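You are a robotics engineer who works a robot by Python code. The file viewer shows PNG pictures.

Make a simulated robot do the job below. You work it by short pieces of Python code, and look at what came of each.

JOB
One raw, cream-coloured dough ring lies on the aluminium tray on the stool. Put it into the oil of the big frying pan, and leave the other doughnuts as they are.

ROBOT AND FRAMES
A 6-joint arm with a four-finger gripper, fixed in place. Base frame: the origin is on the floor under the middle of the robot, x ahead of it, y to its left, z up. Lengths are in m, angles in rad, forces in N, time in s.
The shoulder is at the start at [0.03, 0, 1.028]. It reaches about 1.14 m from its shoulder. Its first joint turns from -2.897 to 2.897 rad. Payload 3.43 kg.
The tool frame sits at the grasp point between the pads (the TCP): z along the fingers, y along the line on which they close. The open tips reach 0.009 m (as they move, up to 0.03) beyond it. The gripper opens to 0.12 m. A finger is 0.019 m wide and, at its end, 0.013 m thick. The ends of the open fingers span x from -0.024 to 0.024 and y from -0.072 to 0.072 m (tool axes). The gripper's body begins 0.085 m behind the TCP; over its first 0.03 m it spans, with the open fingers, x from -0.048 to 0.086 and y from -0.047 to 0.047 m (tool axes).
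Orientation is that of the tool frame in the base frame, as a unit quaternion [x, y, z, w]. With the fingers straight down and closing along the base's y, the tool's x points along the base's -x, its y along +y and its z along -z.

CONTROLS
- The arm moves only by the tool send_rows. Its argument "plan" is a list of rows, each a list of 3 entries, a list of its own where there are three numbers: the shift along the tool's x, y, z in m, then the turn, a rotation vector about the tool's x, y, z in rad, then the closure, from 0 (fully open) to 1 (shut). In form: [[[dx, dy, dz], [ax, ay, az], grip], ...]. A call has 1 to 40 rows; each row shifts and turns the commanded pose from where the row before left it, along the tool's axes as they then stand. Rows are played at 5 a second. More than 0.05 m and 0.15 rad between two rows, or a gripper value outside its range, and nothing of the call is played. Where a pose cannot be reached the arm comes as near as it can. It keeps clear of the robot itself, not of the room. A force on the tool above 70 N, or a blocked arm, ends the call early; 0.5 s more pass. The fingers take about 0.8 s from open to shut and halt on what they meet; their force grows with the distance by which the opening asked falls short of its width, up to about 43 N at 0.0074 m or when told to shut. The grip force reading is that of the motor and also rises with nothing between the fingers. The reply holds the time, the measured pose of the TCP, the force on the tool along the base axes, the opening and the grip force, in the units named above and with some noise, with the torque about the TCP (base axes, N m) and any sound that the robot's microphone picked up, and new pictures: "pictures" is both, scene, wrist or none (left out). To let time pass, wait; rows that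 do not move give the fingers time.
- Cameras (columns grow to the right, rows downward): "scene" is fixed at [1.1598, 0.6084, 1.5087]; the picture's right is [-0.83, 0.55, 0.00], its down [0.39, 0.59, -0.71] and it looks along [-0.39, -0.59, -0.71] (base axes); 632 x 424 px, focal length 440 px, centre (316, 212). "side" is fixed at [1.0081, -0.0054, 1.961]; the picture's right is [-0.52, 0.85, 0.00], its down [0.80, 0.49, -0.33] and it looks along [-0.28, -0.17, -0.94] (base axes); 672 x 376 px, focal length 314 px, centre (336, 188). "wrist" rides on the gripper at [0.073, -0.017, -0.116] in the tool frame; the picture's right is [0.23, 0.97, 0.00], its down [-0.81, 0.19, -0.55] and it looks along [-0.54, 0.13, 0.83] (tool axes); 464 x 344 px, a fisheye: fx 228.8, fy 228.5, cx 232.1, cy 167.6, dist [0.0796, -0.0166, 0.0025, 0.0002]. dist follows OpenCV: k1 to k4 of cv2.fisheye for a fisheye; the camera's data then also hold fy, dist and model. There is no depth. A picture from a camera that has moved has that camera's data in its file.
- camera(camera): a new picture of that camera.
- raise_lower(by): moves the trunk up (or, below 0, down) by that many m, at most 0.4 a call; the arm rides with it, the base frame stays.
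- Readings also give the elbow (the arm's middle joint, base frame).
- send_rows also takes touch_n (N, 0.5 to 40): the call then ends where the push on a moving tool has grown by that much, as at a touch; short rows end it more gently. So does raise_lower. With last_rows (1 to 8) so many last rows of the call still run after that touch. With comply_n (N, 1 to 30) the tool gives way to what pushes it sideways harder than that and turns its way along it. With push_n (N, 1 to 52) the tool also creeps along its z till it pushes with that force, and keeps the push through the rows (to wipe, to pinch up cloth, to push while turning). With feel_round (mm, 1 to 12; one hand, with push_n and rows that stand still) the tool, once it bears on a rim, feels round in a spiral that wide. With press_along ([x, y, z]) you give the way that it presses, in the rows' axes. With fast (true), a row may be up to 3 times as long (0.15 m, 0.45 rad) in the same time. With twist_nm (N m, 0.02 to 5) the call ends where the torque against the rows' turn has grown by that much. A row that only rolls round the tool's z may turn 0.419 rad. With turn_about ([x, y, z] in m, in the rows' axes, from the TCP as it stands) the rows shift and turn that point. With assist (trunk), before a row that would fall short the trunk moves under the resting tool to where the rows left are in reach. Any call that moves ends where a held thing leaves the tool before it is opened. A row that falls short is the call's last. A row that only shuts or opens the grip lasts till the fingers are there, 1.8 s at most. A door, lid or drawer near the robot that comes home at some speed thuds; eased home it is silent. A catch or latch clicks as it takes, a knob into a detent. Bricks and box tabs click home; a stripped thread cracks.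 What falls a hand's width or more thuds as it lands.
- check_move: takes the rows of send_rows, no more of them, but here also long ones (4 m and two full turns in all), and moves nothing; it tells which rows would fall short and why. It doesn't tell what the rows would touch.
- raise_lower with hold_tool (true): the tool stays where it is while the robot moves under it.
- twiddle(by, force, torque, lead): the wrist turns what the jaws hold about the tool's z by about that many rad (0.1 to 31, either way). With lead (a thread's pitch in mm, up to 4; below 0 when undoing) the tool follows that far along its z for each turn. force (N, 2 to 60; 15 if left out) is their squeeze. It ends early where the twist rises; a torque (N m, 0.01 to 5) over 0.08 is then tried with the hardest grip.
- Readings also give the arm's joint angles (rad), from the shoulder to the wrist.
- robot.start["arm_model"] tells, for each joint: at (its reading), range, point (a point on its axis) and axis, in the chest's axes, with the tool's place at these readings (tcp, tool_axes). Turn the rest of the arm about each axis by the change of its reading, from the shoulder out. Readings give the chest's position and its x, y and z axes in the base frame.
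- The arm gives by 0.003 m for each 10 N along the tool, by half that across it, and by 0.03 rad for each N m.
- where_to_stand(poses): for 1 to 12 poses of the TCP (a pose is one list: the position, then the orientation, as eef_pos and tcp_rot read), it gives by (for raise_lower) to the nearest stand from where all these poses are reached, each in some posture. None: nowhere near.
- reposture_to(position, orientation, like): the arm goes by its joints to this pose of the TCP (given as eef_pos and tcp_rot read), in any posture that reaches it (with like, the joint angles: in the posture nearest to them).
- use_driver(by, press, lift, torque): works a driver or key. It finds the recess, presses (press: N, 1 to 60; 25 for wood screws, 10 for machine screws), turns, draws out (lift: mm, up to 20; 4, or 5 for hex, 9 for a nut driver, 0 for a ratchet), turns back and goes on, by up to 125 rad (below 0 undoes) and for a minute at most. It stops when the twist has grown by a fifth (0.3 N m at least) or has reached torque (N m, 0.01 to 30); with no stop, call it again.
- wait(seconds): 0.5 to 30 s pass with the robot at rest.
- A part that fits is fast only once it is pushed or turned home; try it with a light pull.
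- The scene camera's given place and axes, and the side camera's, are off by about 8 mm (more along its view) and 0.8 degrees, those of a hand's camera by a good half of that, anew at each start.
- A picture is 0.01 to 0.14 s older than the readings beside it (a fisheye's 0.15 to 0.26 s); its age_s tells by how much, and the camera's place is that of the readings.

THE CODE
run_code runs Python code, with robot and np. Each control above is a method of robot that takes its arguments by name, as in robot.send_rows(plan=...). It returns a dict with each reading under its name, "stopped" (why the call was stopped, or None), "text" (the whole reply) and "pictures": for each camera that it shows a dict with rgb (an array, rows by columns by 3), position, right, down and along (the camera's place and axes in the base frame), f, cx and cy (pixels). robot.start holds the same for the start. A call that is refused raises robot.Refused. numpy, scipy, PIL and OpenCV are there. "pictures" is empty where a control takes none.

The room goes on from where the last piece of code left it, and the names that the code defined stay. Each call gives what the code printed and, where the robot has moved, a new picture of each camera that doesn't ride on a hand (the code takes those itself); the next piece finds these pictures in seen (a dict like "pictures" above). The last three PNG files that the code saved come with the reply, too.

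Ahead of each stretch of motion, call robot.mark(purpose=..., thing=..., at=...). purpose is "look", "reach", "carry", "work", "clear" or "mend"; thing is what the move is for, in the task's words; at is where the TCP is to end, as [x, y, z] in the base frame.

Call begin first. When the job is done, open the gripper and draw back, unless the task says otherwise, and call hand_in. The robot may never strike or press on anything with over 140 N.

Request:
begin()

```text
The code runs in /workdir/runs/start0.
t: 0.0
eef_pos: [0.5396, 0.0984, 1.0331]
tcp_rot: [0.0, 1.0, 0.0, -0.001]
contact_force: [-0.1, -0.5, 0.2]
moment: [0.0, 0.0, 0.0]
gripper_width: 0.1197
finger_force: 0.0
joint angles: [-0.188, 0.162, 0.0, 2.0, 0.0, 1.569, 0.188]
elbow: [0.0948, 0.0122, 1.4354]
trunk travel left (down, up): [-0.014, 0.526]
chest position: [0.0028, 0.0004, 1.0278]
chest axes: [[1.0, 0.0, -0.0023], [0.0, 1.0, -0.001], [0.0023, 0.001, 1.0]]
at 0 s; pictures: scene, side
```

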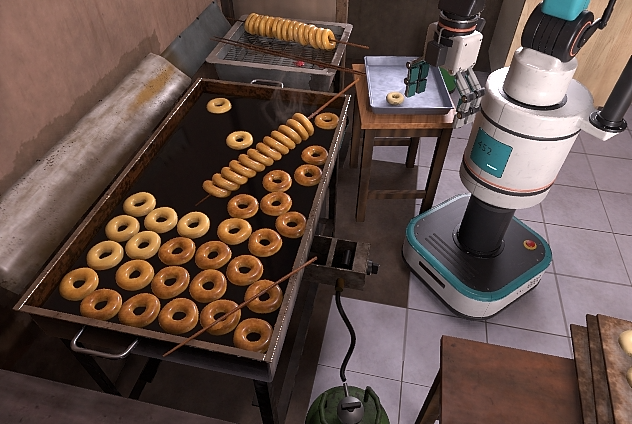

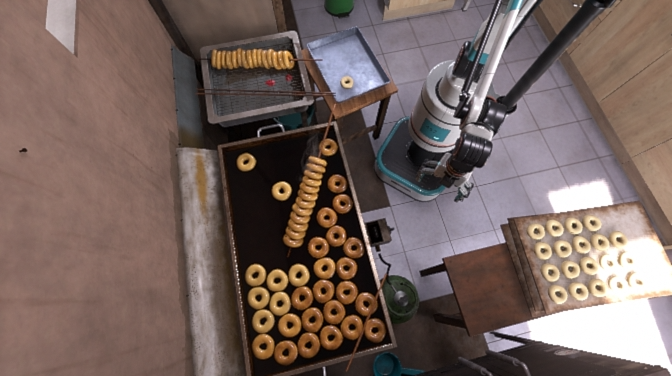

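```python
from PIL import Image
import cv2
S=robot.start
print({k:v for k,v in S.items() if k not in('pictures','text')})
P=S['pictures']
for k,p in P.items():
    print(k,{a:b for a,b in p.items() if a!='rgb'})
def crop(p,box,s,name):
    im=Image.fromarray(p['rgb']).crop(box); im=im.resize((im.width*s,im.height*s),Image.BICUBIC); im.save(name)
crop(P['scene'],(340,30,500,150),6,'a.png')
crop(P['side'],(290,20,410,130),8,'b.png')
w=robot.camera(camera='wrist')
print(w['text'])
crop(w['pictures']['wrist'],(0,0,464,344),2,'c.png')
```

```text
{'stopped': None, 't': 0.0, 'eef_pos': [0.5396, 0.0984, 1.0331], 'tcp_rot': [0.0, 1.0, 0.0, -0.001], 'contact_force': [-0.1, -0.5, 0.2], 'moment': [0.0, 0.0, 0.0], 'gripper_width': 0.1197, 'finger_force': 0.0, 'joint angles': [-0.188, 0.162, 0.0, 2.0, 0.0, 1.569, 0.188], 'elbow': [0.0948, 0.0122, 1.4354], 'trunk travel left (down, up)': [-0.014, 0.526], 'chest position': [0.0028, 0.0004, 1.0278], 'chest axes': [[1.0, 0.0, -0.0023], [0.0, 1.0, -0.001], [0.0023, 0.001, 1.0]], 'arm_model': {'at': [-0.18902, 0.16162, 0.0, 2.00032, -0.00035, 1.5694, 0.18902], 'range': [[-2.86234, 2.86234], [-0.90757, 1.46608], [0.0, 0.0], [0.48869, 2.9147], [-2.86234, 2.86234], [-2.00713, 2.00713], [-3.00197, 3.00197]], 'point': [[0.028, -0.0008, -0.1742], [0.0276, -0.001, 0.0008], [0.047, 0.0027, 0.124], [0.0924, 0.0112, 0.4115], [0.4356, 0.077, 0.2525], [0.5338, 0.0958, 0.2527], [0.5341, 0.0958, 0.1877]], 'axis': [[0.0023, 0.001, -1.0], [0.0, 0.0, 0.0], [0.0, 0.0, 0.0], [0.0, 0.0, 0.0], [0.9822, 0.1879, 0.0025], [-0.1879, 0.9822, 0.0002], [0.0038, 0.0009, -1.0]], 'slides': [False, False, False, False, False, False, False], 'tcp': [0.5348, 0.096, 0.0097], 'tool_axes': [[-1.0, 0.0, -0.0038], [0.0, 1.0, 0.0009], [0.0038, 0.0009, -1.0]]}}
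scene {'position': array([1.1598, 0.6084, 1.5087]), 'right': array([-0.833 ,  0.5533,  0.    ]), 'down': array([ 0.3907,  0.5882, -0.7081]), 'along': array([-0.3918, -0.5898, -0.7061]), 'f': 439.9, 'cx': 316.0, 'cy': 212.0, 'age_s': 0.098}
wrist {'position': array([0.4665, 0.0802, 1.1503]), 'right': array([-2.309e-01,  9.730e-01, -4.000e-04]), 'down': array([0.8108, 0.1927, 0.5527]), 'along': array([ 0.5378,  0.1272, -0.8334]), 'f': 228.8, 'cx': 232.1, 'cy': 167.6, 'fy': 228.5, 'dist': array([ 0.0796, -0.0166,  0.0025,  0.0002]), 'model': 'fisheye', 'age_s': 0.218}
side {'position': array([ 1.0081, -0.0054,  1.961 ]), 'right': array([-0.524 ,  0.8517,  0.    ]), 'down': array([ 0.8029,  0.494 , -0.3336]), 'along': array([-0.2841, -0.1748, -0.9427]), 'f': 313.8, 'cx': 336.0, 'cy': 188.0, 'age_s': 0.119}
taken
at 0 s; pictures: a.png, b.png, c.png
```

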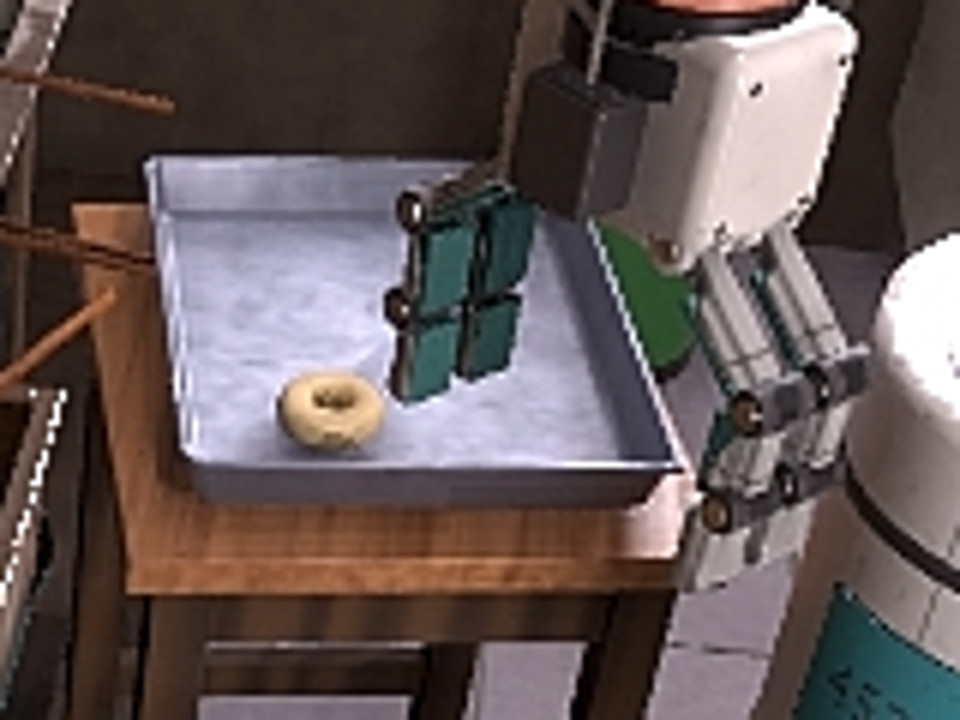

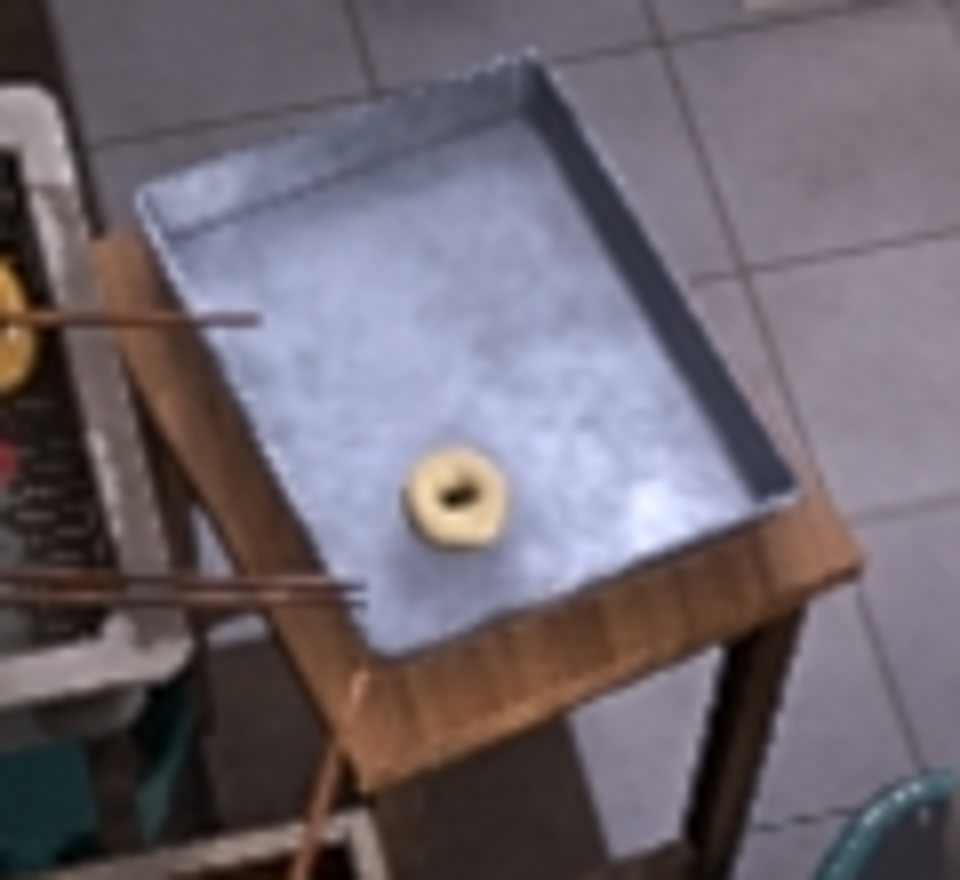

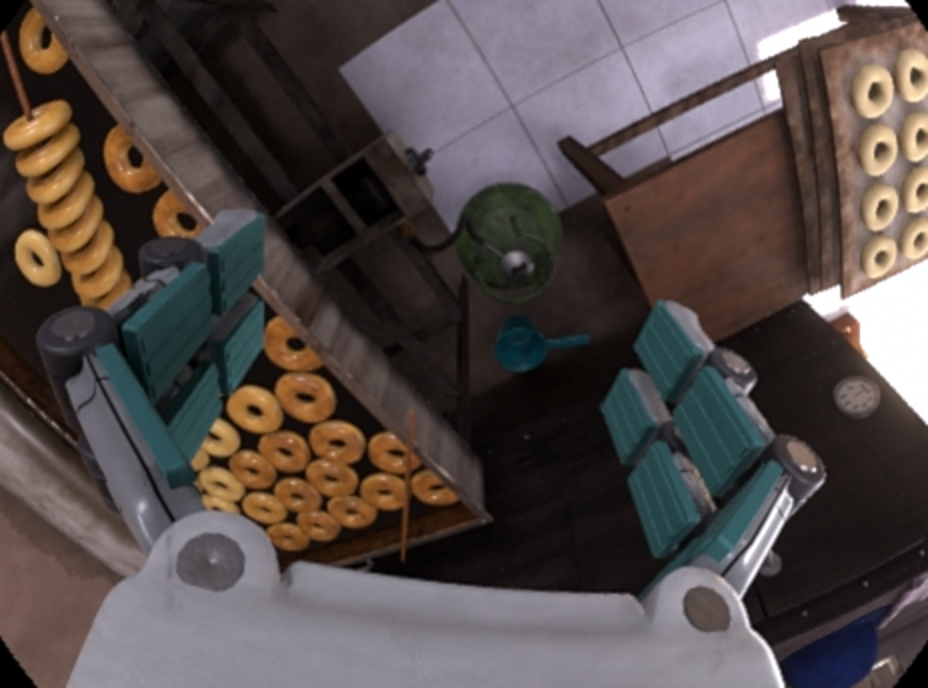

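```python
def ray(p,u,v):
    if p.get('model')=='fisheye':
        K=np.array([[p['f'],0,p['cx']],[0,p['fy'],p['cy']],[0,0,1.]])
        x,y=cv2.fisheye.undistortPoints(np.array([[[u,v]]],float),K,np.array(p['dist'],float)).ravel()
    else:
        x=(u-p['cx'])/p['f'];y=(v-p['cy'])/p['f']
    d=x*np.array(p['right'])+y*np.array(p['down'])+np.array(p['along'])
    return np.array(p['position']),d/np.linalg.norm(d)
def tri(*rs):
    A=np.zeros((3,3));b=np.zeros(3)
    for o,d in rs:
        M=np.eye(3)-np.outer(d,d);A+=M;b+=M@o
    x=np.linalg.solve(A,b)
    return x,[round(float(np.linalg.norm(np.cross(x-o,d))),4) for o,d in rs]
def onz(p,u,v,z):
    o,d=ray(p,u,v);return o+d*(z-o[2])/d[2]
def proj(p,X):
    X=np.asarray(X,float)-p['position']
    c=np.array([X@p['right'],X@p['down'],X@p['along']])
    if p.get('model')=='fisheye':
        K=np.array([[p['f'],0,p['cx']],[0,p['fy'],p['cy']],[0,0,1.]])
        return cv2.fisheye.projectPoints(c.reshape(1,1,3),np.zeros(3),np.zeros(3),K,np.array(p['dist'],float))[0].ravel()
    return np.array([p['cx']+p['f']*c[0]/c[2],p['cy']+p['f']*c[1]/c[2]])
np.set_printoptions(precision=4,suppress=True)
sc,sd=P['scene'],P['side']
A=lambda x,y:(340+x/6-.5,30+y/6-.5)
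B=lambda x,y:(290+x/8-.5,20+y/8-.5)
for n,a,b in [('ring',A(331,408),B(458,497)),('tray near L',A(187,460),B(385,655)),('tray near R',A(683,467),B(802,492)),('tray far L',A(148,160),B(137,195)),('stool nL',A(128,560),B(365,790)),('stool fL',A(73,205),B(90,243)),('stick tip',A(113,293),B(362,675)),('stick2',A(173,107),B(260,320))]:
    print(n,*tri(ray(sc,*a),ray(sd,*b)))
crop(sc,(150,60,370,240),5,'a.png')
crop(sd,(205,105,375,265),6,'b.png')
crop(sc,(0,170,340,390),3,'c.png')
```

```text
ring [ 0.0532 -0.5154  0.5986] [0.0114, 0.0114]
tray near L [ 0.2007 -0.4832  0.6266] [0.0096, 0.0096]
tray near R [-0.0595 -0.3194  0.6145] [0.0148, 0.0148]
tray far L [-0.0223 -0.8128  0.6311] [0.0125, 0.0125]
stool nL [ 0.2714 -0.4521  0.5959] [0.0121, 0.0121]
stool fL [ 0.0127 -0.8401  0.5978] [0.004, 0.004]
stick tip [ 0.3205 -0.4241  0.8002] [0.011, 0.011]
stick2 [ 0.1373 -0.6047  0.7891] [0.0132, 0.0132]
at 0 s; pictures: a.png, b.png, c.png
```

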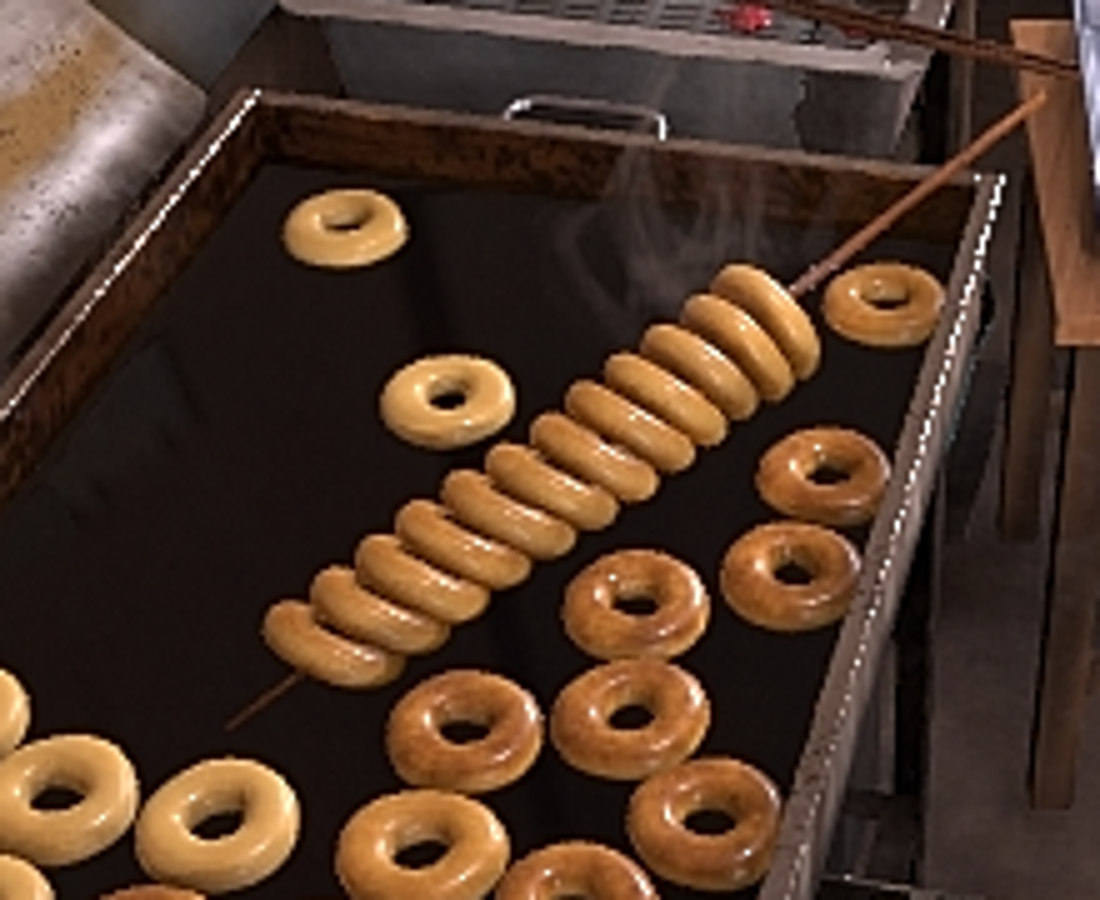

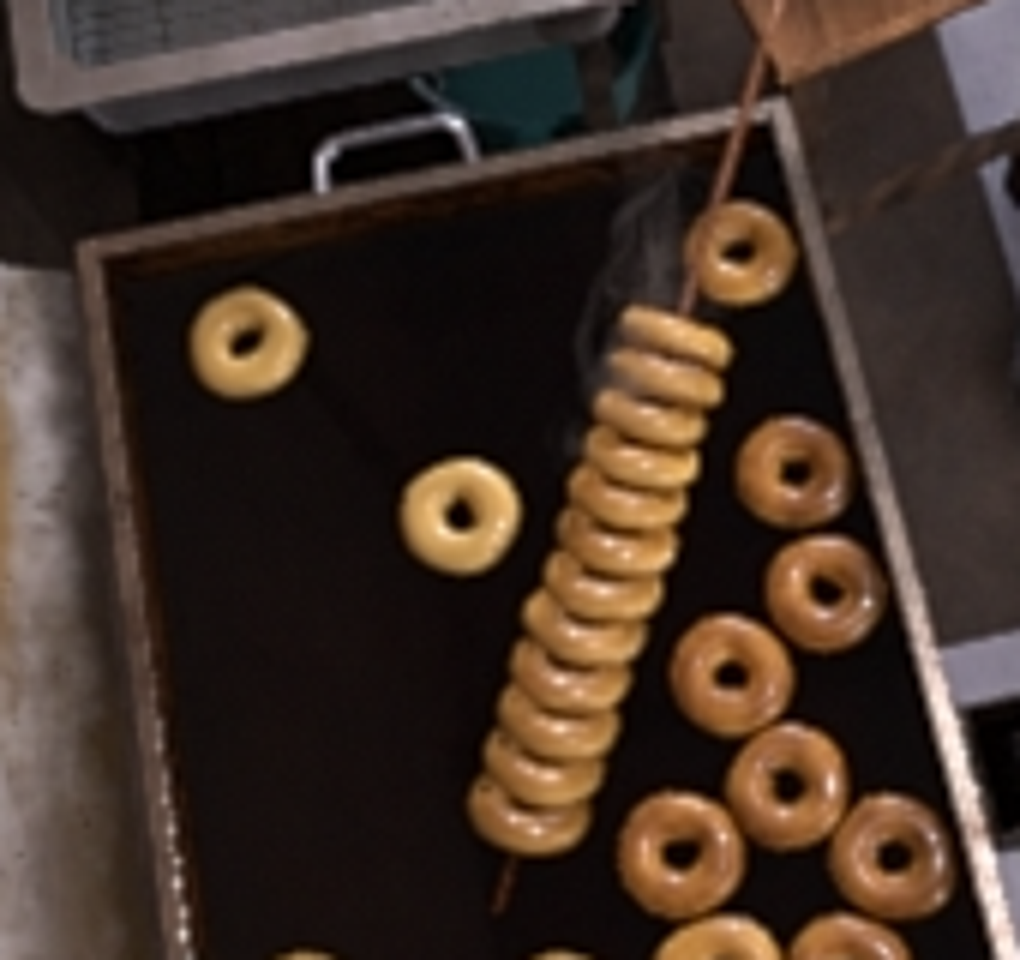

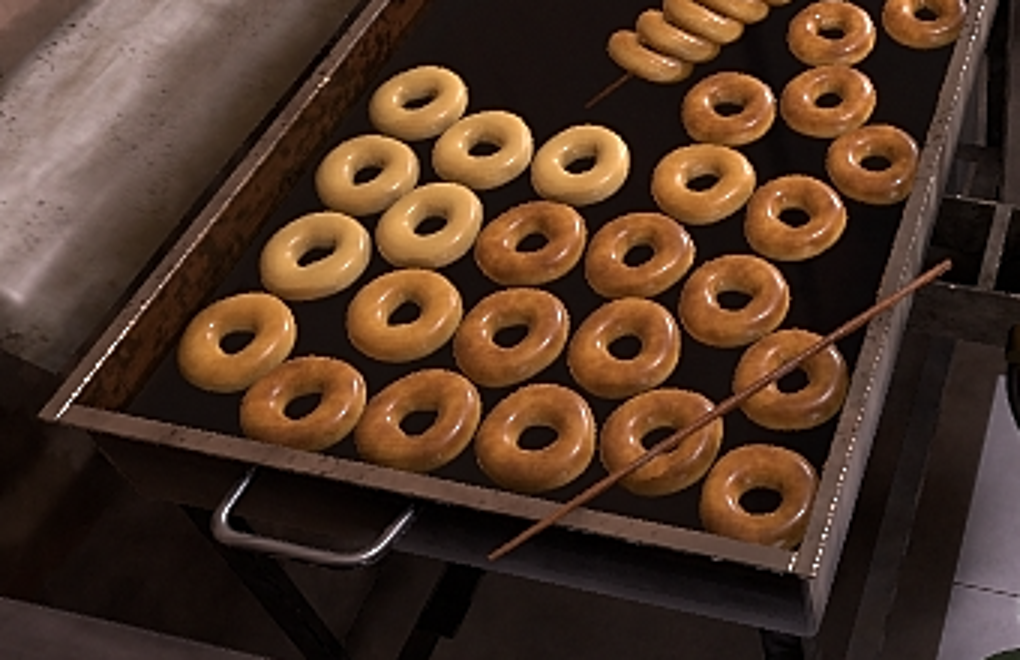

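```python
crop(sd,(230,235,410,376),6,'a.png')
crop(sd,(400,100,540,220),7,'b.png')
W0=w['pictures']['wrist']
crop(W0,(0,0,260,290),4,'c.png')
```

```text
at 0 s; pictures: a.png, b.png, c.png
```

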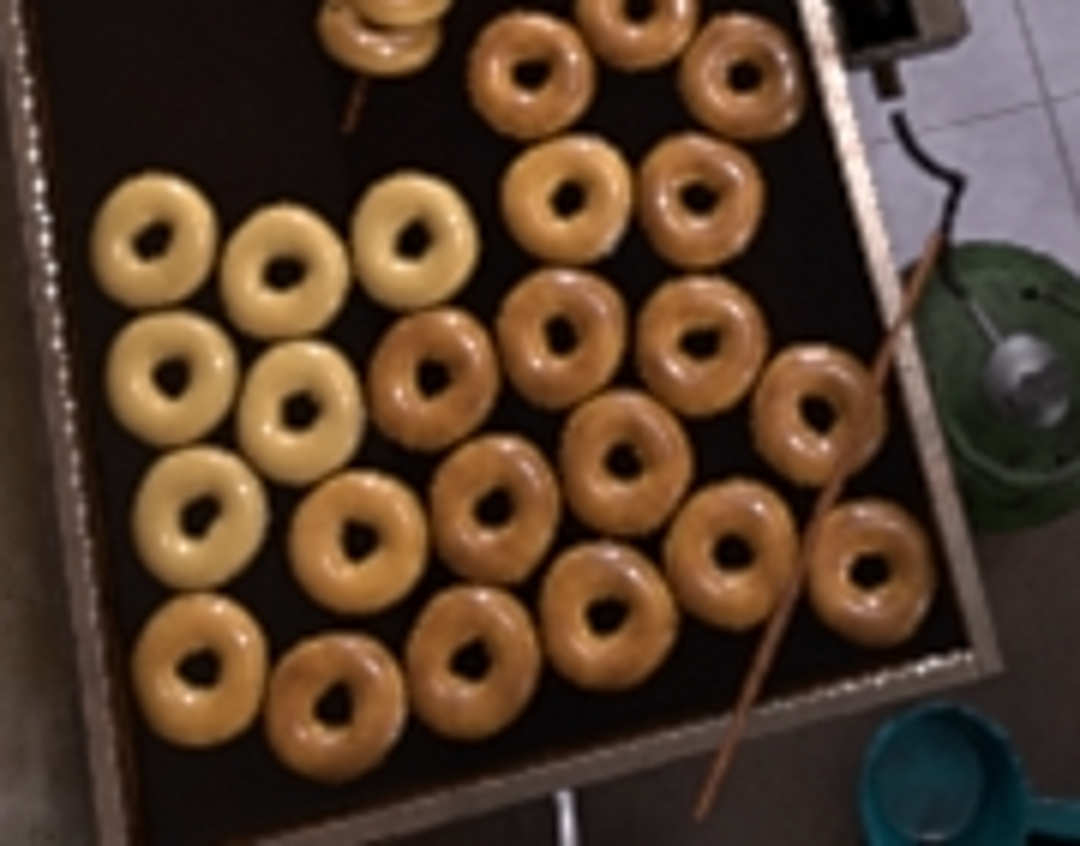

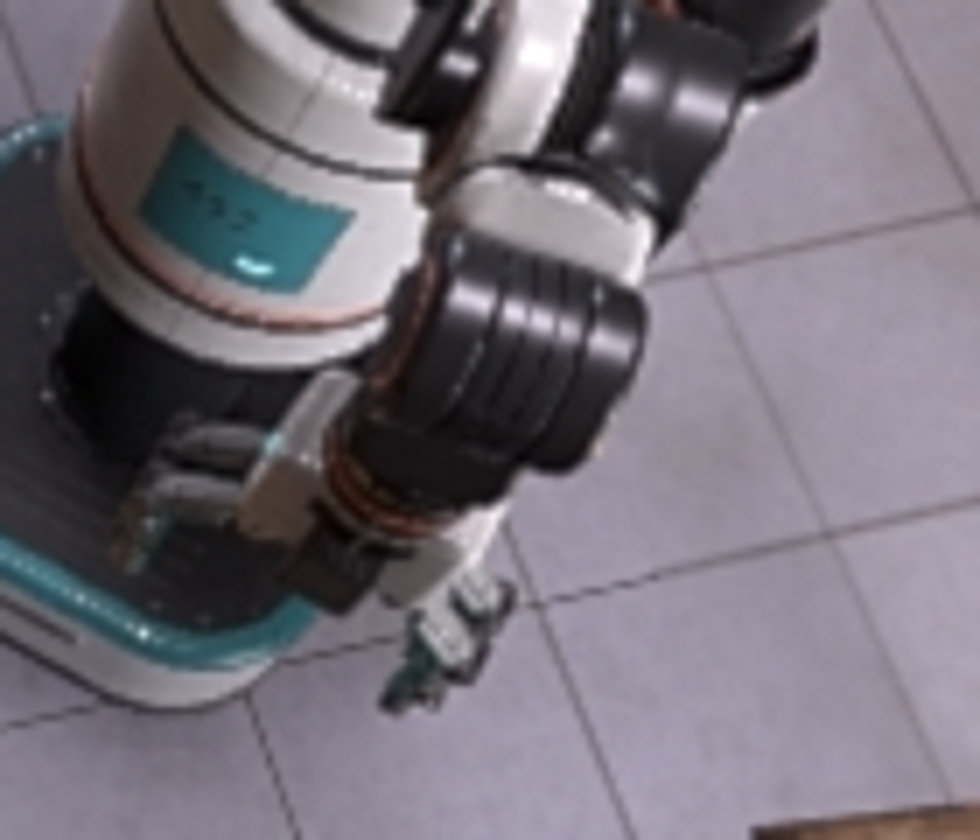

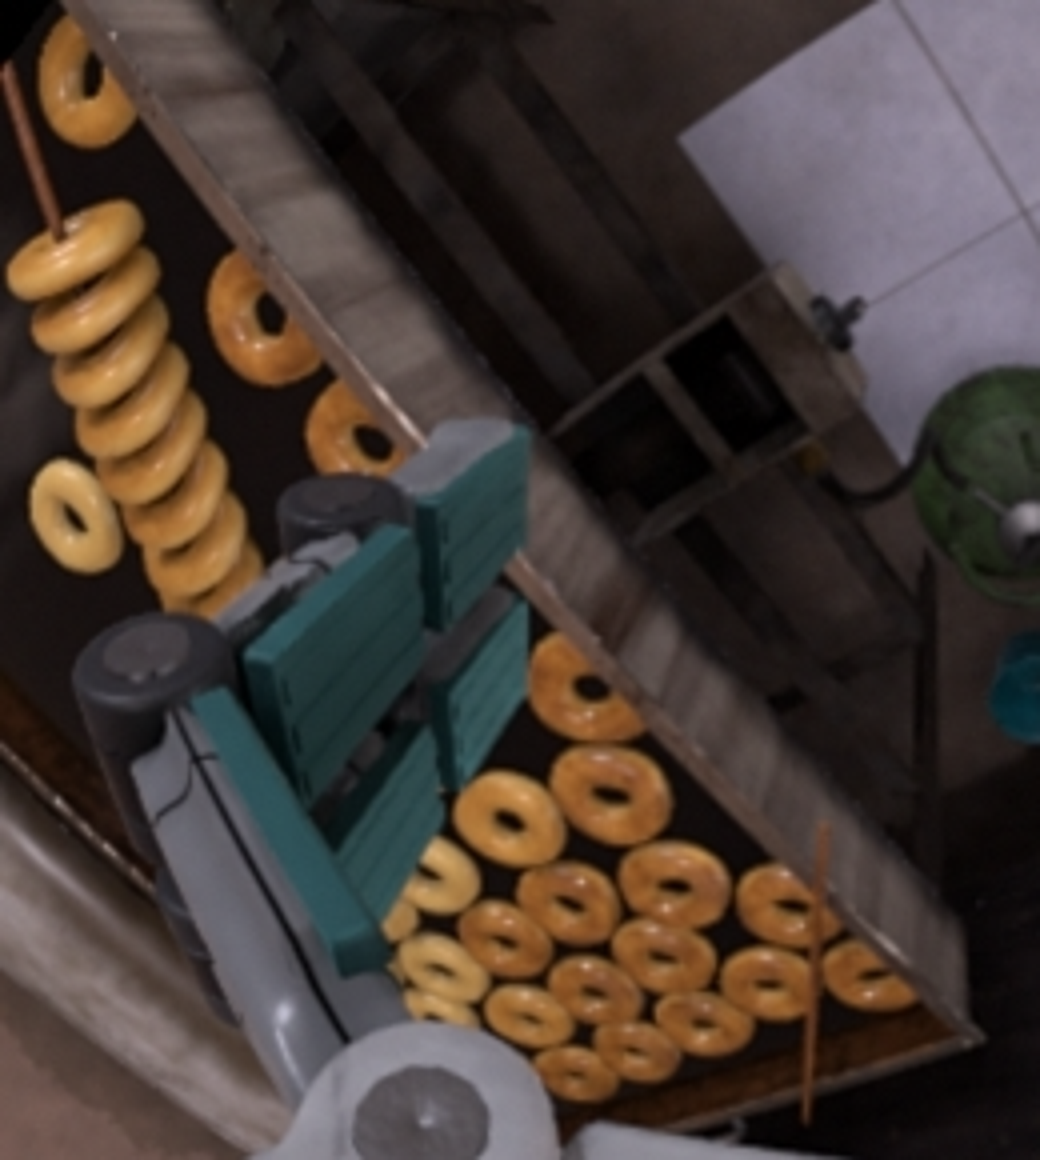

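```python
from scipy.optimize import least_squares
from scipy.spatial.transform import Rotation as R
def C(x0,y0,s): return lambda x,y:(x0+x/s-.5,y0+y/s-.5)
a1=C(150,60,5);b1=C(205,105,6);a2=C(0,170,3);b2=C(230,235,6);c1=C(0,0,4)
obs={
'D1':dict(sc=a1(346,226),sd=b1(248,342)),
'D2':dict(sc=a1(448,399),sd=b1(461,515),w0=c1(75,516)),
'D3':dict(sc=a1(885,303),sd=b1(741,252),w0=c1(92,78)),
'D4':dict(sc=a1(824,475),sd=b1(793,471),w0=c1(269,314)),
'D5':dict(sc=a1(792,574),sd=b1(825,591),w0=c1(371,440)),
'D6':dict(sc=a1(636,604),sd=b1(732,676)),
'D7':dict(sc=a1(631,717),sd=b1(787,786)),
'D8':dict(sc=a1(464,731),sd=b1(682,854)),
'D9':dict(sc=a1(706,822),sd=b1(892,857),w0=c1(591,686)),
'D10':dict(sc=a2(703,183),sd=b2(567,199),w0=c1(509,819)),
'D11':dict(sc=a2(795,217),sd=b2(700,199),w0=c1(611,795)),
'D12':dict(sc=a2(734,300),sd=b2(702,344),w0=c1(675,886)),
'D13':dict(sc=a2(640,255),sd=b2(561,337),w0=c1(570,903)),
'D14':dict(sc=a2(531,243),sd=b2(434,377),w0=c1(506,939)),
'D15':dict(sc=a2(625,347),sd=b2(625,461),w0=c1(664,956)),
'D16':dict(sc=a2(511,336),sd=b2(495,508),w0=c1(596,991)),
'D17':dict(sc=a2(405,314),sd=b2(358,541),w0=c1(529,1016)),
'D18':dict(sc=a2(536,437),sd=b2(608,615),w0=c1(704,1023)),
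'D19':dict(sc=a2(418,421),sd=b2(473,661),w0=c1(638,1051)),
'D20':dict(sc=a2(303,405),sd=b2(336,706),w0=c1(577,1074)),
'D21':dict(sc=a2(237,342),sd=b2(200,669)),
'D22':dict(sc=a2(419,102),sd=b2(154,239)),
'D23':dict(sc=a2(760,500),sd=b2(870,572),w0=c1(873,975)),
's3a':dict(sc=a2(950,263),sd=b2(938,232),w0=c1(824,820)),
's3b':dict(sc=a2(490,557),sd=b2(700,818),w0=c1(807,1123)),
'pNR':dict(sc=a2(812,578),sd=b2(1002,670),w0=c1(985,1040)),
'pFL':dict(sc=a1(252,90),sd=b1(78,243)),
'pFR':dict(sc=a1(1005,175),sd=b1(785,97)),
'ring':dict(sc=A(331,408),sd=B(458,497)),
'tNL':dict(sc=A(187,460),sd=B(385,655)),
'tNR':dict(sc=A(683,467),sd=B(802,492)),
'tFL':dict(sc=A(148,160),sd=B(137,195)),
'stNL':dict(sc=A(128,560),sd=B(365,790)),
's1':dict(sc=A(113,293),sd=B(362,675)),
's2':dict(sc=A(173,107),sd=B(260,320)),
}
cams={'sc':sc,'sd':sd,'w0':W0}
def adj(p,e):
    M=np.array([p['right'],p['down'],p['along']]).T
    U,_,V=np.linalg.svd(M);M=U@V
    M2=M@R.from_rotvec(e[3:]).as_matrix()
    q=dict(p);q['position']=np.array(p['position'])+M@e[:3];q['right'],q['down'],q['along']=M2.T
    return q
def gid(k): return 0 if k.startswith('sc') else 1 if k.startswith('sd') else 2
def BA():
    names=list(obs)
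    X0=np.array([tri(*[ray(cams[c],*uv) for c,uv in obs[n].items()])[0] for n in names])
    sig=np.array([[.005,.005,.008,.008,.008,.008]]*2+[[.003,.003,.004,.005,.005,.005]]).ravel()
    def f(x):
        E=x[:18].reshape(3,6);X=x[19:].reshape(-1,3)
        cs={k:adj(p,E[gid(k)]) for k,p in cams.items()}
        r=[x[:18]/sig]
        for n,Xi in zip(names,X):
            for c,uv in obs[n].items(): r.append((proj(cs[c],Xi)-uv)/0.5)
            if n[0]=='D': r.append([(Xi[2]-x[18])/0.002])
        return np.concatenate(r)
    s=least_squares(f,np.r_[np.zeros(18),0.72,X0.ravel()],loss='soft_l1',f_scale=2,x_scale=0.01)
    E=s.x[:18].reshape(3,6)
    print('cost',s.cost,len(s.fun),'zD',s.x[18]);print(E)
    return E,dict(zip(names,s.x[19:].reshape(-1,3)))
E,X=BA()
for n,x in X.items(): print(n,x)
scA,sdA=adj(sc,E[0]),adj(sd,E[1])
# check with finger tips
im=np.array(Image.fromarray(sc['rgb']).crop((340,30,500,150)).resize((960,720),Image.BICUBIC))
Rt=R.from_quat(S['tcp_rot']);p0=np.array(S['eef_pos'])
for cam,col in((sc,(255,0,0)),(scA,(0,255,0))):
  for x in(-.024,.024):
    for y in(-.06,.072):
        u,v=proj(cam,p0+Rt.apply([x,y,.009]));cv2.circle(im,(int((u+.5-340)*6),int((v+.5-30)*6)),4,col,-1)
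Image.fromarray(im).save('a.png')
```

```text
cost 15.085126279276373 221 zD 0.7143614023862002
[[-0.0028  0.0011  0.0126 -0.0073 -0.0039 -0.0074]
 [ 0.0009 -0.0032 -0.0085  0.0007  0.0005  0.0008]
 [ 0.0011  0.0005  0.0007  0.0011  0.0003 -0.0005]]
D1 [ 0.7297 -0.6386  0.7147]
D2 [ 0.7579 -0.4296  0.7143]
D3 [ 0.4818 -0.3709  0.7153]
D4 [ 0.6075 -0.2468  0.7133]
D5 [ 0.6709 -0.1823  0.714 ]
D6 [ 0.7563 -0.205   0.7152]
D7 [ 0.8009 -0.1321  0.7142]
D8 [ 0.877  -0.1685  0.7146]
D9 [ 0.8055 -0.048   0.7133]
D10 [ 0.9322 -0.1049  0.7138]
D11 [ 0.8878 -0.0317  0.7148]
D12 [0.964  0.0153 0.7145]
D13 [ 1.0055 -0.0622  0.7148]
D14 [ 1.0698 -0.1184  0.7142]
D15 [1.0482 0.0102 0.714 ]
D16 [ 1.1133 -0.044   0.7138]
D17 [ 1.1719 -0.1051  0.7142]
D18 [1.1282 0.0466 0.7145]
D19 [ 1.1915 -0.009   0.7148]
D20 [ 1.2542 -0.0655  0.7145]
D21 [ 1.2804 -0.146   0.7141]
D22 [ 1.0939 -0.319   0.7146]
D23 [1.0234 0.1705 0.7148]
s3a [0.8315 0.1048 0.761 ]
s3b [1.1827 0.1439 0.7631]
pNR [1.0282 0.2563 0.7577]
pFL [ 0.7364 -0.7682  0.7553]
pFR [ 0.3716 -0.3979  0.7573]
ring [ 0.0394 -0.5327  0.5721]
tNL [ 0.1895 -0.4995  0.6005]
tNR [-0.0715 -0.3305  0.5947]
tFL [-0.0431 -0.8423  0.5974]
stNL [ 0.2609 -0.4665  0.5703]
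s1 [ 0.3108 -0.4387  0.7776]
s2 [ 0.122  -0.6261  0.7628]
at 0 s; pictures: a.png
```

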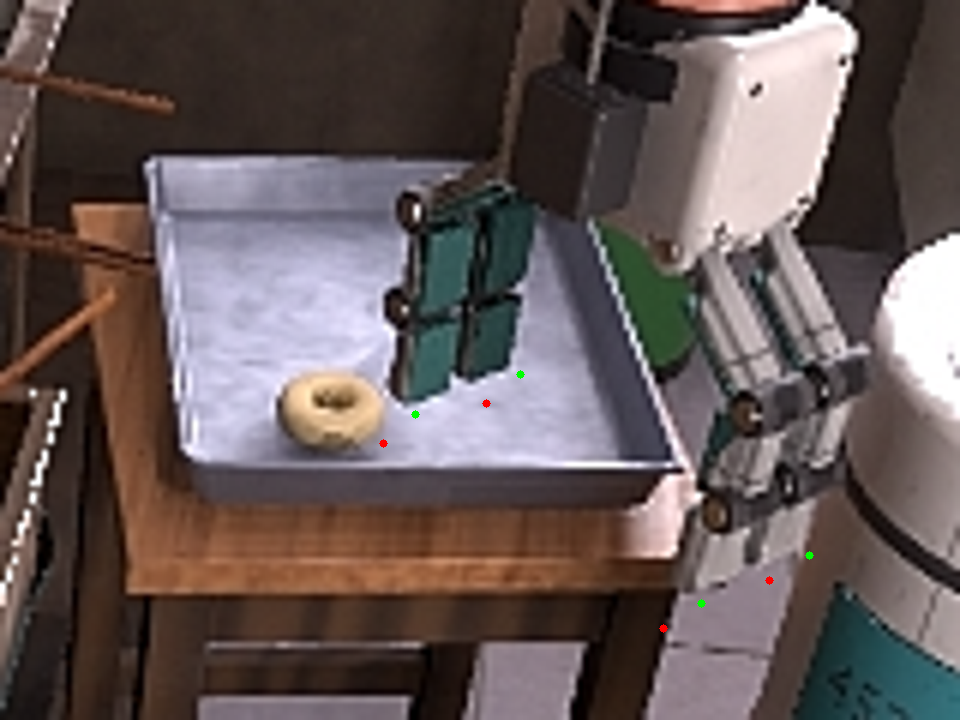

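```python
def Ryaw(y): return R.from_euler('z',y)*R.from_quat([0,1,0,0])
def bez(pts,t):
    pts=[np.array(p,float) for p in pts]
    while len(pts)>1: pts=[(1-t)*a+t*b for a,b in zip(pts,pts[1:])]
    return pts[0]
def prof(n,ramp=4):
    v=np.array([min(1,(i+.6)/ramp,(n-i-.4)/ramp) for i in range(n)]);return np.cumsum(v)/v.sum()
def mkrows(ctrl,R0,R1,g0,g1,vmax=0.045,ramp=4):
    ts=np.linspace(0,1,400);Q=np.array([bez(ctrl,t) for t in ts])
    L=np.r_[0,np.cumsum(np.linalg.norm(np.diff(Q,axis=0),axis=1))]
    rv=(R0.inv()*R1).as_rotvec()
    for n in range(2,41):
        s=prof(n,ramp);m=np.diff(np.r_[0,s]).max()
        if m*L[-1]<=vmax and m*np.linalg.norm(rv)<=0.13:break
    rows=[];p=Q[0];Rc=R0;pts=[]
    for si in s:
        q=np.array([np.interp(si*L[-1],L,Q[:,k]) for k in range(3)]);Rn=R0*R.from_rotvec(rv*si)
        rows.append([Rc.inv().apply(q-p).tolist(),(Rc.inv()*Rn).as_rotvec().tolist(),float(np.clip(g0+(g1-g0)*si,0,1))]);p=q;Rc=Rn;pts.append(q)
    return rows,np.array(pts)
print('pair tip',onz(sdA,*B(365,595),0.74),onz(sdA,*B(365,595),0.77))
yaw=-1.15
hov=np.array([0.04,-0.528,0.69])
rows,pts=mkrows([p0,(0.48,-0.22,1.02),(0.10,-0.42,1.0),(0.04,-0.50,0.90),hov],Rt,Ryaw(yaw),0,0.17)
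print(len(rows));print(np.c_[pts,np.hypot(pts[:,0]-.03,pts[:,1]),np.linalg.norm(pts-X['s1'],axis=1),np.linalg.norm(pts-X['s2'],axis=1)])
print(robot.check_move(plan=rows)['text'])
q=Ryaw(yaw).as_quat().tolist()
print(robot.where_to_stand(poses=[[0.04,-0.533,0.58]+q,[0.635,-0.505,0.73]+q,[0.635,-0.505,0.9]+q])['text'])
```

```text
pair tip [ 0.2416 -0.4795  0.74  ] [ 0.2603 -0.468   0.77  ]
26
[[ 0.5383  0.0919  1.0328  0.5166  0.6312  0.8728]
 [ 0.5345  0.0748  1.0321  0.51    0.6152  0.8567]
 [ 0.5268  0.0474  1.0309  0.499   0.5891  0.8302]
 [ 0.5134  0.0103  1.029   0.4835  0.553   0.7931]
 [ 0.4952 -0.0296  1.0267  0.4661  0.5132  0.7515]
 [ 0.474  -0.068   1.024   0.4492  0.4741  0.7097]
 [ 0.4504 -0.1049  1.0209  0.4333  0.436   0.668 ]
 [ 0.4248 -0.1403  1.0174  0.419   0.3994  0.6265]
 [ 0.3975 -0.1744  1.0132  0.4068  0.3645  0.5853]
 [ 0.3688 -0.2073  1.0083  0.3972  0.3319  0.5446]
 [ 0.3389 -0.239   1.0026  0.3906  0.3021  0.5044]
 [ 0.3083 -0.2696  0.9958  0.3875  0.276   0.4648]
 [ 0.2769 -0.2993  0.9877  0.388   0.2544  0.4259]
 [ 0.2452 -0.3281  0.9781  0.3924  0.2382  0.3877]
 [ 0.2133 -0.3561  0.9666  0.4005  0.2282  0.3504]
 [ 0.1817 -0.3831  0.9527  0.4121  0.2245  0.3141]
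 [ 0.1509 -0.4093  0.9356  0.4268  0.2267  0.2787]
 [ 0.1217 -0.4343  0.9145  0.4439  0.2336  0.2445]
 [ 0.0952 -0.4577  0.8886  0.4623  0.2433  0.2118]
 [ 0.0731 -0.4787  0.857   0.4806  0.2539  0.1817]
 [ 0.0567 -0.4963  0.8204  0.497   0.2641  0.1563]
 [ 0.0465 -0.51    0.78    0.5103  0.2738  0.1395]
 [ 0.0418 -0.5193  0.7419  0.5194  0.2831  0.1351]
 [ 0.0403 -0.5245  0.7139  0.5246  0.2909  0.1392]
 [ 0.04   -0.5271  0.6965  0.5272  0.2962  0.1446]
 [ 0.04   -0.528   0.69    0.5281  0.2983  0.1471]]
would fall short: row 2, 3, 4, 5, 6, 7, 8, 9, 10, 11, 12, 13, 14, 15, 16 (row 2: the arm would meet the robot's body; short by 0.013 m and 0.017 rad; another posture of the arm reaches the last pose; with assist the robot looks for a place from which the rows are in reach)
by: None
at 0 s; pictures: scene, side
```

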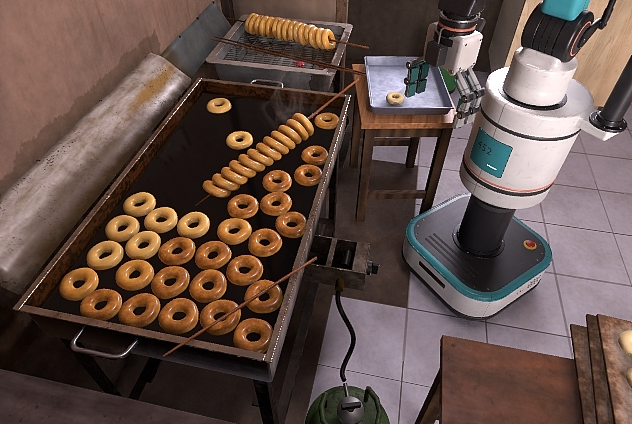

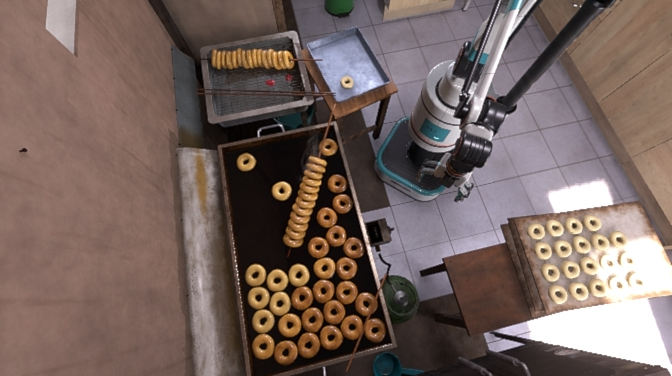

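```python
for pos in ([0.04,-0.533,0.58],[0.04,-0.533,0.69],[0.635,-0.505,0.73],[0.635,-0.505,0.9],[0.6,-0.48,0.73],[0.56,-0.46,0.73]):
    print(pos,robot.where_to_stand(poses=[pos+q])['text'])
def one(p_from,R_from,p_to,R_to,g=0):
    return [R_from.inv().apply(np.array(p_to)-p_from).tolist(),(R_from.inv()*R_to).as_rotvec().tolist(),g]
for d in ([-.03,0,0],[.03,0,0],[0,-.05,0],[0,0,-.05],[0,0,.05],[.02,-.1,0],[.02,-.1,-.03]):
    print(d,robot.check_move(plan=[one(p0,Rt,p0+d,Rt)])['text'])
rows,pts=mkrows([p0,(0.60,-0.20,1.0),(0.25,-0.52,1.0),(0.04,-0.52,0.92),hov],Rt,Ryaw(yaw),0,0.17)
print(len(rows));print(np.c_[pts,np.hypot(pts[:,0]-.03,pts[:,1]),np.linalg.norm(pts-X['s1'],axis=1),np.linalg.norm(pts-X['s2'],axis=1)])
print(robot.check_move(plan=rows)['text'])
```

```text
[0.04, -0.533, 0.58] by: None
[0.04, -0.533, 0.69] by: 0.0
[0.635, -0.505, 0.73] by: 0.0
[0.635, -0.505, 0.9] by: 0.1
[0.6, -0.48, 0.73] by: 0.0
[0.56, -0.46, 0.73] by: 0.0
[-0.03, 0, 0] would fall short: row 1 (row 1: the arm would meet the robot's body; short by 0.028 m and 0.0 rad; the last pose is in reach with the trunk moved by 0.05 m; with assist the robot looks for a place from which the rows are in reach)
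[0.03, 0, 0] every row is in reach
[0, -0.05, 0] every row is in reach
[0, 0, -0.05] every row is in reach
[0, 0, 0.05] would fall short: row 1 (row 1: the arm would meet the robot's body; short by 0.046 m and 0.0 rad; the last pose is in reach with the trunk moved by 0.05 m; with assist the robot looks for a place from which the rows are in reach)
[0.02, -0.1, 0] every row is in reach
[0.02, -0.1, -0.03] every row is in reach
27
[[ 0.5408  0.092   1.0324  0.519   0.632   0.8739]
 [ 0.5434  0.0747  1.0305  0.5188  0.6178  0.8604]
 [ 0.5456  0.0463  1.0277  0.5177  0.5941  0.8377]
 [ 0.5446  0.007   1.0239  0.5147  0.5603  0.8047]
 [ 0.5385 -0.0364  1.02    0.5098  0.522   0.7664]
 [ 0.5278 -0.0788  1.0162  0.504   0.4832  0.7269]
 [ 0.513  -0.1201  1.0125  0.4977  0.4445  0.6865]
 [ 0.4947 -0.1599  1.0086  0.4914  0.4061  0.6455]
 [ 0.4734 -0.1981  1.0045  0.4857  0.3685  0.6042]
 [ 0.4496 -0.2348  1.0001  0.4808  0.3321  0.5628]
 [ 0.4235 -0.2698  0.9951  0.4771  0.2975  0.5213]
 [ 0.3954 -0.3032  0.9894  0.4748  0.2653  0.48  ]
 [ 0.3656 -0.3348  0.9829  0.474   0.2365  0.4389]
 [ 0.3342 -0.3647  0.9752  0.4749  0.2123  0.3981]
 [ 0.3015 -0.3926  0.9662  0.4774  0.1944  0.3579]
 [ 0.2678 -0.4186  0.9554  0.4814  0.1841  0.3184]
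 [ 0.2332 -0.4424  0.9425  0.4868  0.1823  0.2799]
 [ 0.1981 -0.4638  0.9267  0.4934  0.1886  0.2429]
 [ 0.1634 -0.4825  0.9074  0.5006  0.2013  0.2079]
 [ 0.1299 -0.498   0.8836  0.508   0.218   0.1762]
 [ 0.0992 -0.5101  0.8545  0.5147  0.2362  0.1497]
 [ 0.0735 -0.5184  0.8199  0.5202  0.2539  0.1312]
 [ 0.0548 -0.5234  0.7806  0.524   0.2698  0.124 ]
 [ 0.0446 -0.526   0.7425  0.5262  0.2824  0.1282]
 [ 0.0409 -0.5271  0.7141  0.5273  0.2911  0.1368]
 [ 0.0401 -0.5278  0.6966  0.5279  0.2963  0.1441]
 [ 0.04   -0.528   0.69    0.5281  0.2983  0.1471]]
every row is in reach
at 0 s; pictures: scene, side
```

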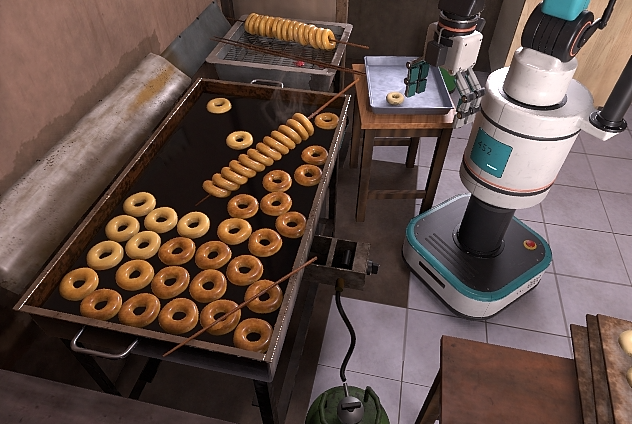

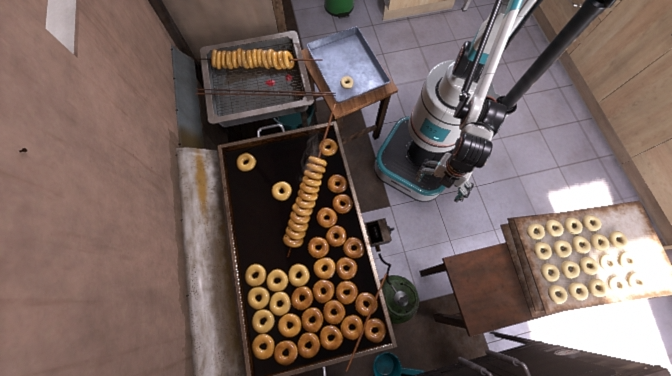

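```python
def Rg(y,t): return Ryaw(y)*R.from_euler('y',t)
yaw=-1.55
print(Rg(yaw,0.19).as_matrix())
for t in (0.12,0.15,0.18,0.21,0.24):
    hov=np.array([0.04,-0.533,0.68])
    rows,pts=mkrows([p0,(0.61,-0.20,1.0),(0.25,-0.52,1.0),(0.03,-0.52,0.93),hov],Rt,Rg(yaw,t),0,0.17)
    for z in (0.592,0.58):
        print(t,z,len(rows),robot.check_move(plan=rows+[one(hov,Rg(yaw,t),[0.04,-0.533,z],Rg(yaw,t),.17)])['text'])
t=0.2
rows,pts=mkrows([p0,(0.61,-0.20,1.0),(0.25,-0.52,1.0),(0.03,-0.52,0.93),hov],Rt,Rg(yaw,t),0,0.17)
wp=[(hov,yaw),((0.04,-0.533,0.59),yaw),((0.06,-0.51,0.84),yaw-.1),((0.3,-0.5,0.88),-1.95),((0.5,-0.5,0.87),-2.2),((0.62,-0.505,0.83),-2.3),((0.635,-0.505,0.73),-2.33)]
ex=[one(np.array(a[0]),Rg(a[1],t),b[0],Rg(b[1],t),.4) for a,b in zip(wp,wp[1:])]
print(len(rows),robot.check_move(plan=rows+ex)['text'])
```

```text
[[-0.0204  0.9998 -0.0039]
 [ 0.9818  0.0208  0.1888]
 [ 0.1889  0.     -0.982 ]]
0.12 0.592 27 every row is in reach
0.12 0.58 27 would fall short: row 28 (row 28: joint 3 at its end (1 is at the shoulder); short by 0.01 m and 0.0 rad; no clear posture reaches the last pose from here; it does with the tool turned by [0.175, 0.192, 0.017] rad about the base axes; with assist the robot looks for a place from which the rows are in reach)
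0.15 0.592 27 every row is in reach
0.15 0.58 27 every row is in reach
0.18 0.592 27 every row is in reach
0.18 0.58 27 every row is in reach
0.21 0.592 27 every row is in reach
0.21 0.58 27 every row is in reach
0.24 0.592 27 every row is in reach
0.24 0.58 27 every row is in reach
27 every row is in reach
at 0 s; pictures: scene, side
```

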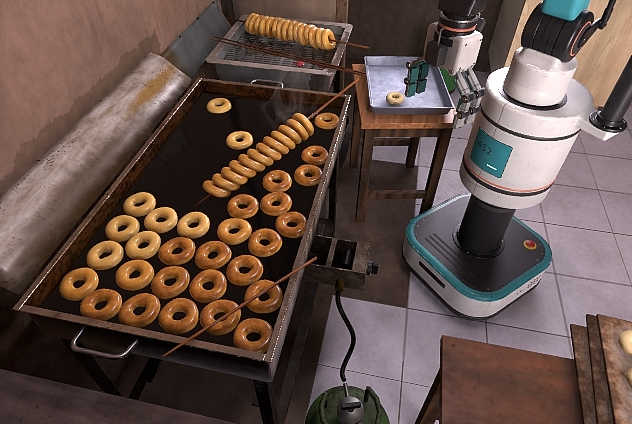

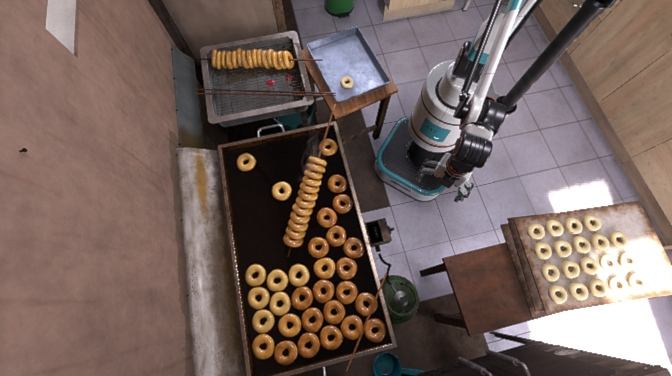

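```python
tilt=0.16
hov=np.array([0.039,-0.538,0.675])
rows,pts=mkrows([p0,(0.61,-0.20,1.0),(0.24,-0.52,1.0),(0.02,-0.52,0.94),hov],Rt,Rg(yaw,tilt),0,0.2)
print(np.linalg.norm(pts-X['s1'],axis=1).min(),np.linalg.norm(pts-X['s2'],axis=1).min(),np.linalg.norm(pts-[.26,-.468,.77],axis=1).min())
c=robot.check_move(plan=rows)['text'];print(c)
if c.startswith('every'):
    robot.mark(purpose='reach',thing='raw dough ring',at=hov.tolist())
    r=robot.send_rows(plan=rows);print(r['text'])
    w=robot.camera(camera='wrist');W1=w['pictures']['wrist'];crop(W1,(0,0,464,344),2,'c.png')
```

```text
0.18914887679849254 0.12273131888981222 0.17685271473906194
every row is in reach
t: 6.8
eef_pos: [0.0392, -0.5387, 0.676]
tcp_rot: [0.698, 0.712, 0.056, -0.057]
contact_force: [0.4, -0.5, 0.3]
moment: [-0.02, -0.02, 0.01]
gripper_width: 0.0976
finger_force: 0.2
joint angles: [1.555, 0.932, 0.0, 2.765, 0.0, 1.73, -0.005]
elbow: [0.0376, -0.3333, 1.2744]
joints allow a turn about the tool's z of: [2.967, -2.967]
trunk travel left (down, up): [-0.014, 0.526]
chest position: [0.0012, -0.0022, 1.0261]
chest axes: [[1.0, 0.0, -0.0004], [0.0, 1.0, 0.0024], [0.0004, -0.0024, 1.0]]
at 7 s; pictures: scene, side, c.png
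```

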